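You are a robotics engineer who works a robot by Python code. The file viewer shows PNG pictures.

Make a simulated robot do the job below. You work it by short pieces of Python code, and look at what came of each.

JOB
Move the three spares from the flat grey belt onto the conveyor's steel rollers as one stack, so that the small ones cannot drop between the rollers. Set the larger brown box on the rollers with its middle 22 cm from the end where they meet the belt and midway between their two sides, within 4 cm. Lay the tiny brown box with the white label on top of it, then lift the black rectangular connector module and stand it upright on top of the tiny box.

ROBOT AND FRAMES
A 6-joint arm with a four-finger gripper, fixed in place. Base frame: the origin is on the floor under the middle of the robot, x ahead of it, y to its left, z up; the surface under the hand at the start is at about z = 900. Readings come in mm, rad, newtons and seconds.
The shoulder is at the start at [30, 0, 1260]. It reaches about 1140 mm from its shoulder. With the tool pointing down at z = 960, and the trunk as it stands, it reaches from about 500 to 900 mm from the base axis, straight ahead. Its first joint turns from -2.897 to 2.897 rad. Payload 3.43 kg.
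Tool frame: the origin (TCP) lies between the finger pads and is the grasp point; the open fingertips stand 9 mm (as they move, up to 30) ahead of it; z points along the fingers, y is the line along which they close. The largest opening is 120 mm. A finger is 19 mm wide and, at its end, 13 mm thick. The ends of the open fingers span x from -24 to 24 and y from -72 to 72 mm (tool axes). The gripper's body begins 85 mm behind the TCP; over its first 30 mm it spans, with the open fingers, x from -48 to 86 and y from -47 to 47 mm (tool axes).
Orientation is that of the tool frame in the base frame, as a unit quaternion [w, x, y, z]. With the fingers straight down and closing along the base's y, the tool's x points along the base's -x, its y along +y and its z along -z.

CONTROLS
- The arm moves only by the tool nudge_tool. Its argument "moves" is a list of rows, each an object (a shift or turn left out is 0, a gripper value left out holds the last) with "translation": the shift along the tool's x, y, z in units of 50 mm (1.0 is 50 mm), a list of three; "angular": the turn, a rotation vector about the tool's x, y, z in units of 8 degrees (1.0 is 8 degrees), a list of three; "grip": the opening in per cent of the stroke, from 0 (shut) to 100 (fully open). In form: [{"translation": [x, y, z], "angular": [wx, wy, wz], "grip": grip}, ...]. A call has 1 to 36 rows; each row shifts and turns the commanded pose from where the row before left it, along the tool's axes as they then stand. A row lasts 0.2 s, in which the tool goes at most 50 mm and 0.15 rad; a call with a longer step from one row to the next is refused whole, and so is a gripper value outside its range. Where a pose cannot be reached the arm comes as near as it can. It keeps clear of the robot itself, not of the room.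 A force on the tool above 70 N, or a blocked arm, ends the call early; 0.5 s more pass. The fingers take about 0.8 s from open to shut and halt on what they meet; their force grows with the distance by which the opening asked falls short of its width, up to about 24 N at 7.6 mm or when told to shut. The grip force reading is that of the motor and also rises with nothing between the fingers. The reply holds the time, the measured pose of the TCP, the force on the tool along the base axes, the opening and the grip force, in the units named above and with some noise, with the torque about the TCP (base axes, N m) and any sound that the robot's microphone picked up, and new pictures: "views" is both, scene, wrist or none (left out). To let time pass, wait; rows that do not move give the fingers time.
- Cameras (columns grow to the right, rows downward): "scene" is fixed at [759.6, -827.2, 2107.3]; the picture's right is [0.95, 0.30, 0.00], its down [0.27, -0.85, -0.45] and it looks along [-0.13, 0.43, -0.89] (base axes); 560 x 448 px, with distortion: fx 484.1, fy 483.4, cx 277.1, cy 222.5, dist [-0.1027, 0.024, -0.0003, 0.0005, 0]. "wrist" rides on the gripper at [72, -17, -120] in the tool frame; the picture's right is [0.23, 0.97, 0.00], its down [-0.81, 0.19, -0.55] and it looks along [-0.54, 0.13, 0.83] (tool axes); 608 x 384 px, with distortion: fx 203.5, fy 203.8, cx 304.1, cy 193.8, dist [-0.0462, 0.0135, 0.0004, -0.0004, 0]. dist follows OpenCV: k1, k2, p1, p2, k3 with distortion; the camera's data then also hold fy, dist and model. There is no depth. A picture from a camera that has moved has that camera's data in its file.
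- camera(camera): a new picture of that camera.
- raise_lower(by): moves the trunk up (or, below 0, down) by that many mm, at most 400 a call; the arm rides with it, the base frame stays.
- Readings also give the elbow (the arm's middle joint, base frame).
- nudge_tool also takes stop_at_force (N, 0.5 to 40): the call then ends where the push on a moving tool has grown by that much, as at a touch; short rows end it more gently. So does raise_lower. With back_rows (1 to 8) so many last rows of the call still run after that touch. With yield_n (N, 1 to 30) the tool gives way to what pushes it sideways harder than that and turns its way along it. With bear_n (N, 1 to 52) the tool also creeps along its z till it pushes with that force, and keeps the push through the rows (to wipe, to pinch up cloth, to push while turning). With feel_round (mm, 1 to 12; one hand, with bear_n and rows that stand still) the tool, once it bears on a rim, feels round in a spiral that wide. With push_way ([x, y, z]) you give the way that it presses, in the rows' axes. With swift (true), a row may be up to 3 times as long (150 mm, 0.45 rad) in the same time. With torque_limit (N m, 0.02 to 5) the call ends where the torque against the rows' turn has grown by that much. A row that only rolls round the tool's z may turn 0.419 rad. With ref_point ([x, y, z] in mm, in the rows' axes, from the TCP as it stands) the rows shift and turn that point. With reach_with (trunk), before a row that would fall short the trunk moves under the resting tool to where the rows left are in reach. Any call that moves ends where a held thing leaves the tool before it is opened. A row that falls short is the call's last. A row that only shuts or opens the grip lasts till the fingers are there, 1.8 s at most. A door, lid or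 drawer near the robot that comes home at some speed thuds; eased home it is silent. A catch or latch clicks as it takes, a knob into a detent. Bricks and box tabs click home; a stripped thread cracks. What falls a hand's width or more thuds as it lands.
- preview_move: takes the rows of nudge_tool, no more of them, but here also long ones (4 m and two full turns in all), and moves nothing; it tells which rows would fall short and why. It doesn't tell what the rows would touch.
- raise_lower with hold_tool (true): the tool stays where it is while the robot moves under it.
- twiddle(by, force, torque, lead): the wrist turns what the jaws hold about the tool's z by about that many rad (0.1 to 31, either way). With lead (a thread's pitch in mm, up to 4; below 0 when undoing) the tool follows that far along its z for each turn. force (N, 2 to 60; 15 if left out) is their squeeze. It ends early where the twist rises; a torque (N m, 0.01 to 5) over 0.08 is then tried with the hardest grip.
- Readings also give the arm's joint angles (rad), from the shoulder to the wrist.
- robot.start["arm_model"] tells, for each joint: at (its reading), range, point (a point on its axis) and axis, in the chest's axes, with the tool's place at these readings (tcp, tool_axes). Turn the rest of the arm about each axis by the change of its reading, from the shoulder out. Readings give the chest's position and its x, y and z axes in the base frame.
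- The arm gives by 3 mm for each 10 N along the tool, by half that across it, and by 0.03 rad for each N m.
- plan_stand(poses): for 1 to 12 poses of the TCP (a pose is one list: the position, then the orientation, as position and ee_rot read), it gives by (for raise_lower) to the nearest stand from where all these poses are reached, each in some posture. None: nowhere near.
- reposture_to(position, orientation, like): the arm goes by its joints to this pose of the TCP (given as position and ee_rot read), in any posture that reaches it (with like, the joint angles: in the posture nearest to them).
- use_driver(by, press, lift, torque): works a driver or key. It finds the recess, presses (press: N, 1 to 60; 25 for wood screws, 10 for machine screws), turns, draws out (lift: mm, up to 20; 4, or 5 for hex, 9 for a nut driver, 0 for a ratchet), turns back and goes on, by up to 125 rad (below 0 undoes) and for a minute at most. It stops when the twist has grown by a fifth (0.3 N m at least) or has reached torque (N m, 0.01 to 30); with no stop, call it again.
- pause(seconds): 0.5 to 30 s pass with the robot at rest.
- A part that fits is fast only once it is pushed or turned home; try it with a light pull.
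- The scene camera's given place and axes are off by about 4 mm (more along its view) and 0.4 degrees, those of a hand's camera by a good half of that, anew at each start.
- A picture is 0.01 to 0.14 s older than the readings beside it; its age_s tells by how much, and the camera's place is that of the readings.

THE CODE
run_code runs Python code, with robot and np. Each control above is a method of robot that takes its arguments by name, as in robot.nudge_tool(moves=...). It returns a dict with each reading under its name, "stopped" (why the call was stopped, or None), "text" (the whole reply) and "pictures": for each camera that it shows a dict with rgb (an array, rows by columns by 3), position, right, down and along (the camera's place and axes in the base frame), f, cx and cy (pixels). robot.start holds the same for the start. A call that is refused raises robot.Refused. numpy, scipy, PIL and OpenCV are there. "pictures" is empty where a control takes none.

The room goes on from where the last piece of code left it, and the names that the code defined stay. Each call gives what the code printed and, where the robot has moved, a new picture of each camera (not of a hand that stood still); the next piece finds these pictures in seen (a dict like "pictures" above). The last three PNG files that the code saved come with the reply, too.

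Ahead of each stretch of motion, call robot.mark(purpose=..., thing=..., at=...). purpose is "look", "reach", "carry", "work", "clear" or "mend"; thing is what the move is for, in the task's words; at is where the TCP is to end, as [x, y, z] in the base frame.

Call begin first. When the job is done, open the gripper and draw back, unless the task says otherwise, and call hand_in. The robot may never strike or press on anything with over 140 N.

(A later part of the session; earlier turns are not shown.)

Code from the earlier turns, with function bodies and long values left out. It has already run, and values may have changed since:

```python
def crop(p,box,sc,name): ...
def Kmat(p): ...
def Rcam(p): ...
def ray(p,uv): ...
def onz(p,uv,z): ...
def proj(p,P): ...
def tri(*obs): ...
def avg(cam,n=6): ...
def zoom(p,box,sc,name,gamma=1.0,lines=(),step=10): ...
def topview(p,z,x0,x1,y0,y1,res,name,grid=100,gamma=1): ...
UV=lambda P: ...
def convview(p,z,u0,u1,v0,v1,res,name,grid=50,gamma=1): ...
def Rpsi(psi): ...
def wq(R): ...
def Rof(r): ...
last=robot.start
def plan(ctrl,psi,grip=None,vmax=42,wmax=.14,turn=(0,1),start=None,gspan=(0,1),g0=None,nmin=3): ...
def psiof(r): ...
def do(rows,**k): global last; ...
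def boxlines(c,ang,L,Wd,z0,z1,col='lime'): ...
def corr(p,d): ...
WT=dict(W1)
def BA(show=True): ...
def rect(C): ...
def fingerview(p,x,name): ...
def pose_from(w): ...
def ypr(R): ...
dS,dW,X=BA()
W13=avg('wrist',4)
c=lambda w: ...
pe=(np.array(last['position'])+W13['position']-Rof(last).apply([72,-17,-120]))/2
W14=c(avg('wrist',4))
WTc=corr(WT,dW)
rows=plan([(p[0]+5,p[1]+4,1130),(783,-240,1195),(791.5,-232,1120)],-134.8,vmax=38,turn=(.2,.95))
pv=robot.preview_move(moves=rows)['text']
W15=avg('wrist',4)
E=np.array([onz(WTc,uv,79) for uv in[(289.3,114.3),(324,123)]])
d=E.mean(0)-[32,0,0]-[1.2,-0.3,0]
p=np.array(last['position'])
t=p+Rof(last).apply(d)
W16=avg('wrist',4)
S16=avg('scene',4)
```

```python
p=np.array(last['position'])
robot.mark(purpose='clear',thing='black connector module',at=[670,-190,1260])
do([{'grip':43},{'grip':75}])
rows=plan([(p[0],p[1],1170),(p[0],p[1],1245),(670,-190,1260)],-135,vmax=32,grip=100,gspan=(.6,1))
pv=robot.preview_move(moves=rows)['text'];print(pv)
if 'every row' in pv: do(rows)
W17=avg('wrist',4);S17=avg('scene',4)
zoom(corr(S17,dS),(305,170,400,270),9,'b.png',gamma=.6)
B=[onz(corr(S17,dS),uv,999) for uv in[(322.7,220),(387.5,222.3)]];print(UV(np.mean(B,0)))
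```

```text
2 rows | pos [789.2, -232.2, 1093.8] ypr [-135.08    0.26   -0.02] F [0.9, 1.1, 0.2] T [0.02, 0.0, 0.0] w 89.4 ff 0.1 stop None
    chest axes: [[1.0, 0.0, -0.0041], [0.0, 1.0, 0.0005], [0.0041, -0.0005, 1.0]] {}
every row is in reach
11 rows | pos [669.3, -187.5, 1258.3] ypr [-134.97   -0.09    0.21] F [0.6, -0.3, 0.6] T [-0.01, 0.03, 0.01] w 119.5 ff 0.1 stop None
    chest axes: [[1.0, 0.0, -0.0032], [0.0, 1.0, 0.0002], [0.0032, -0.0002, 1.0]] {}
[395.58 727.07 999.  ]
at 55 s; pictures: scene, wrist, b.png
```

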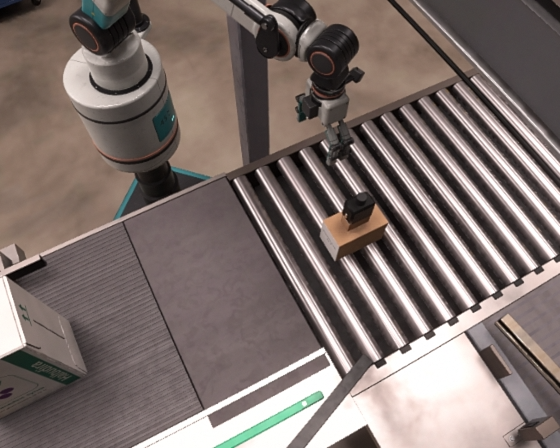

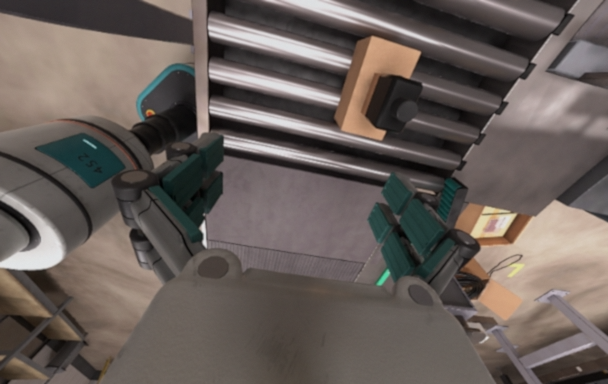

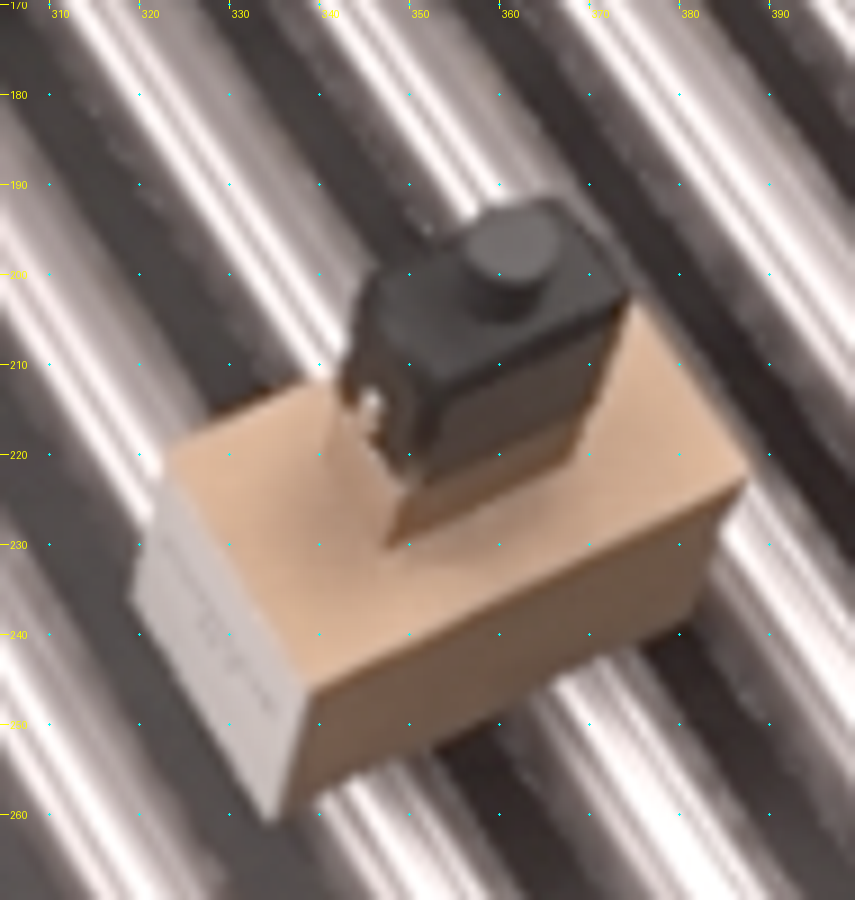

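Request:
hand_in()

```text
Handed in.
```

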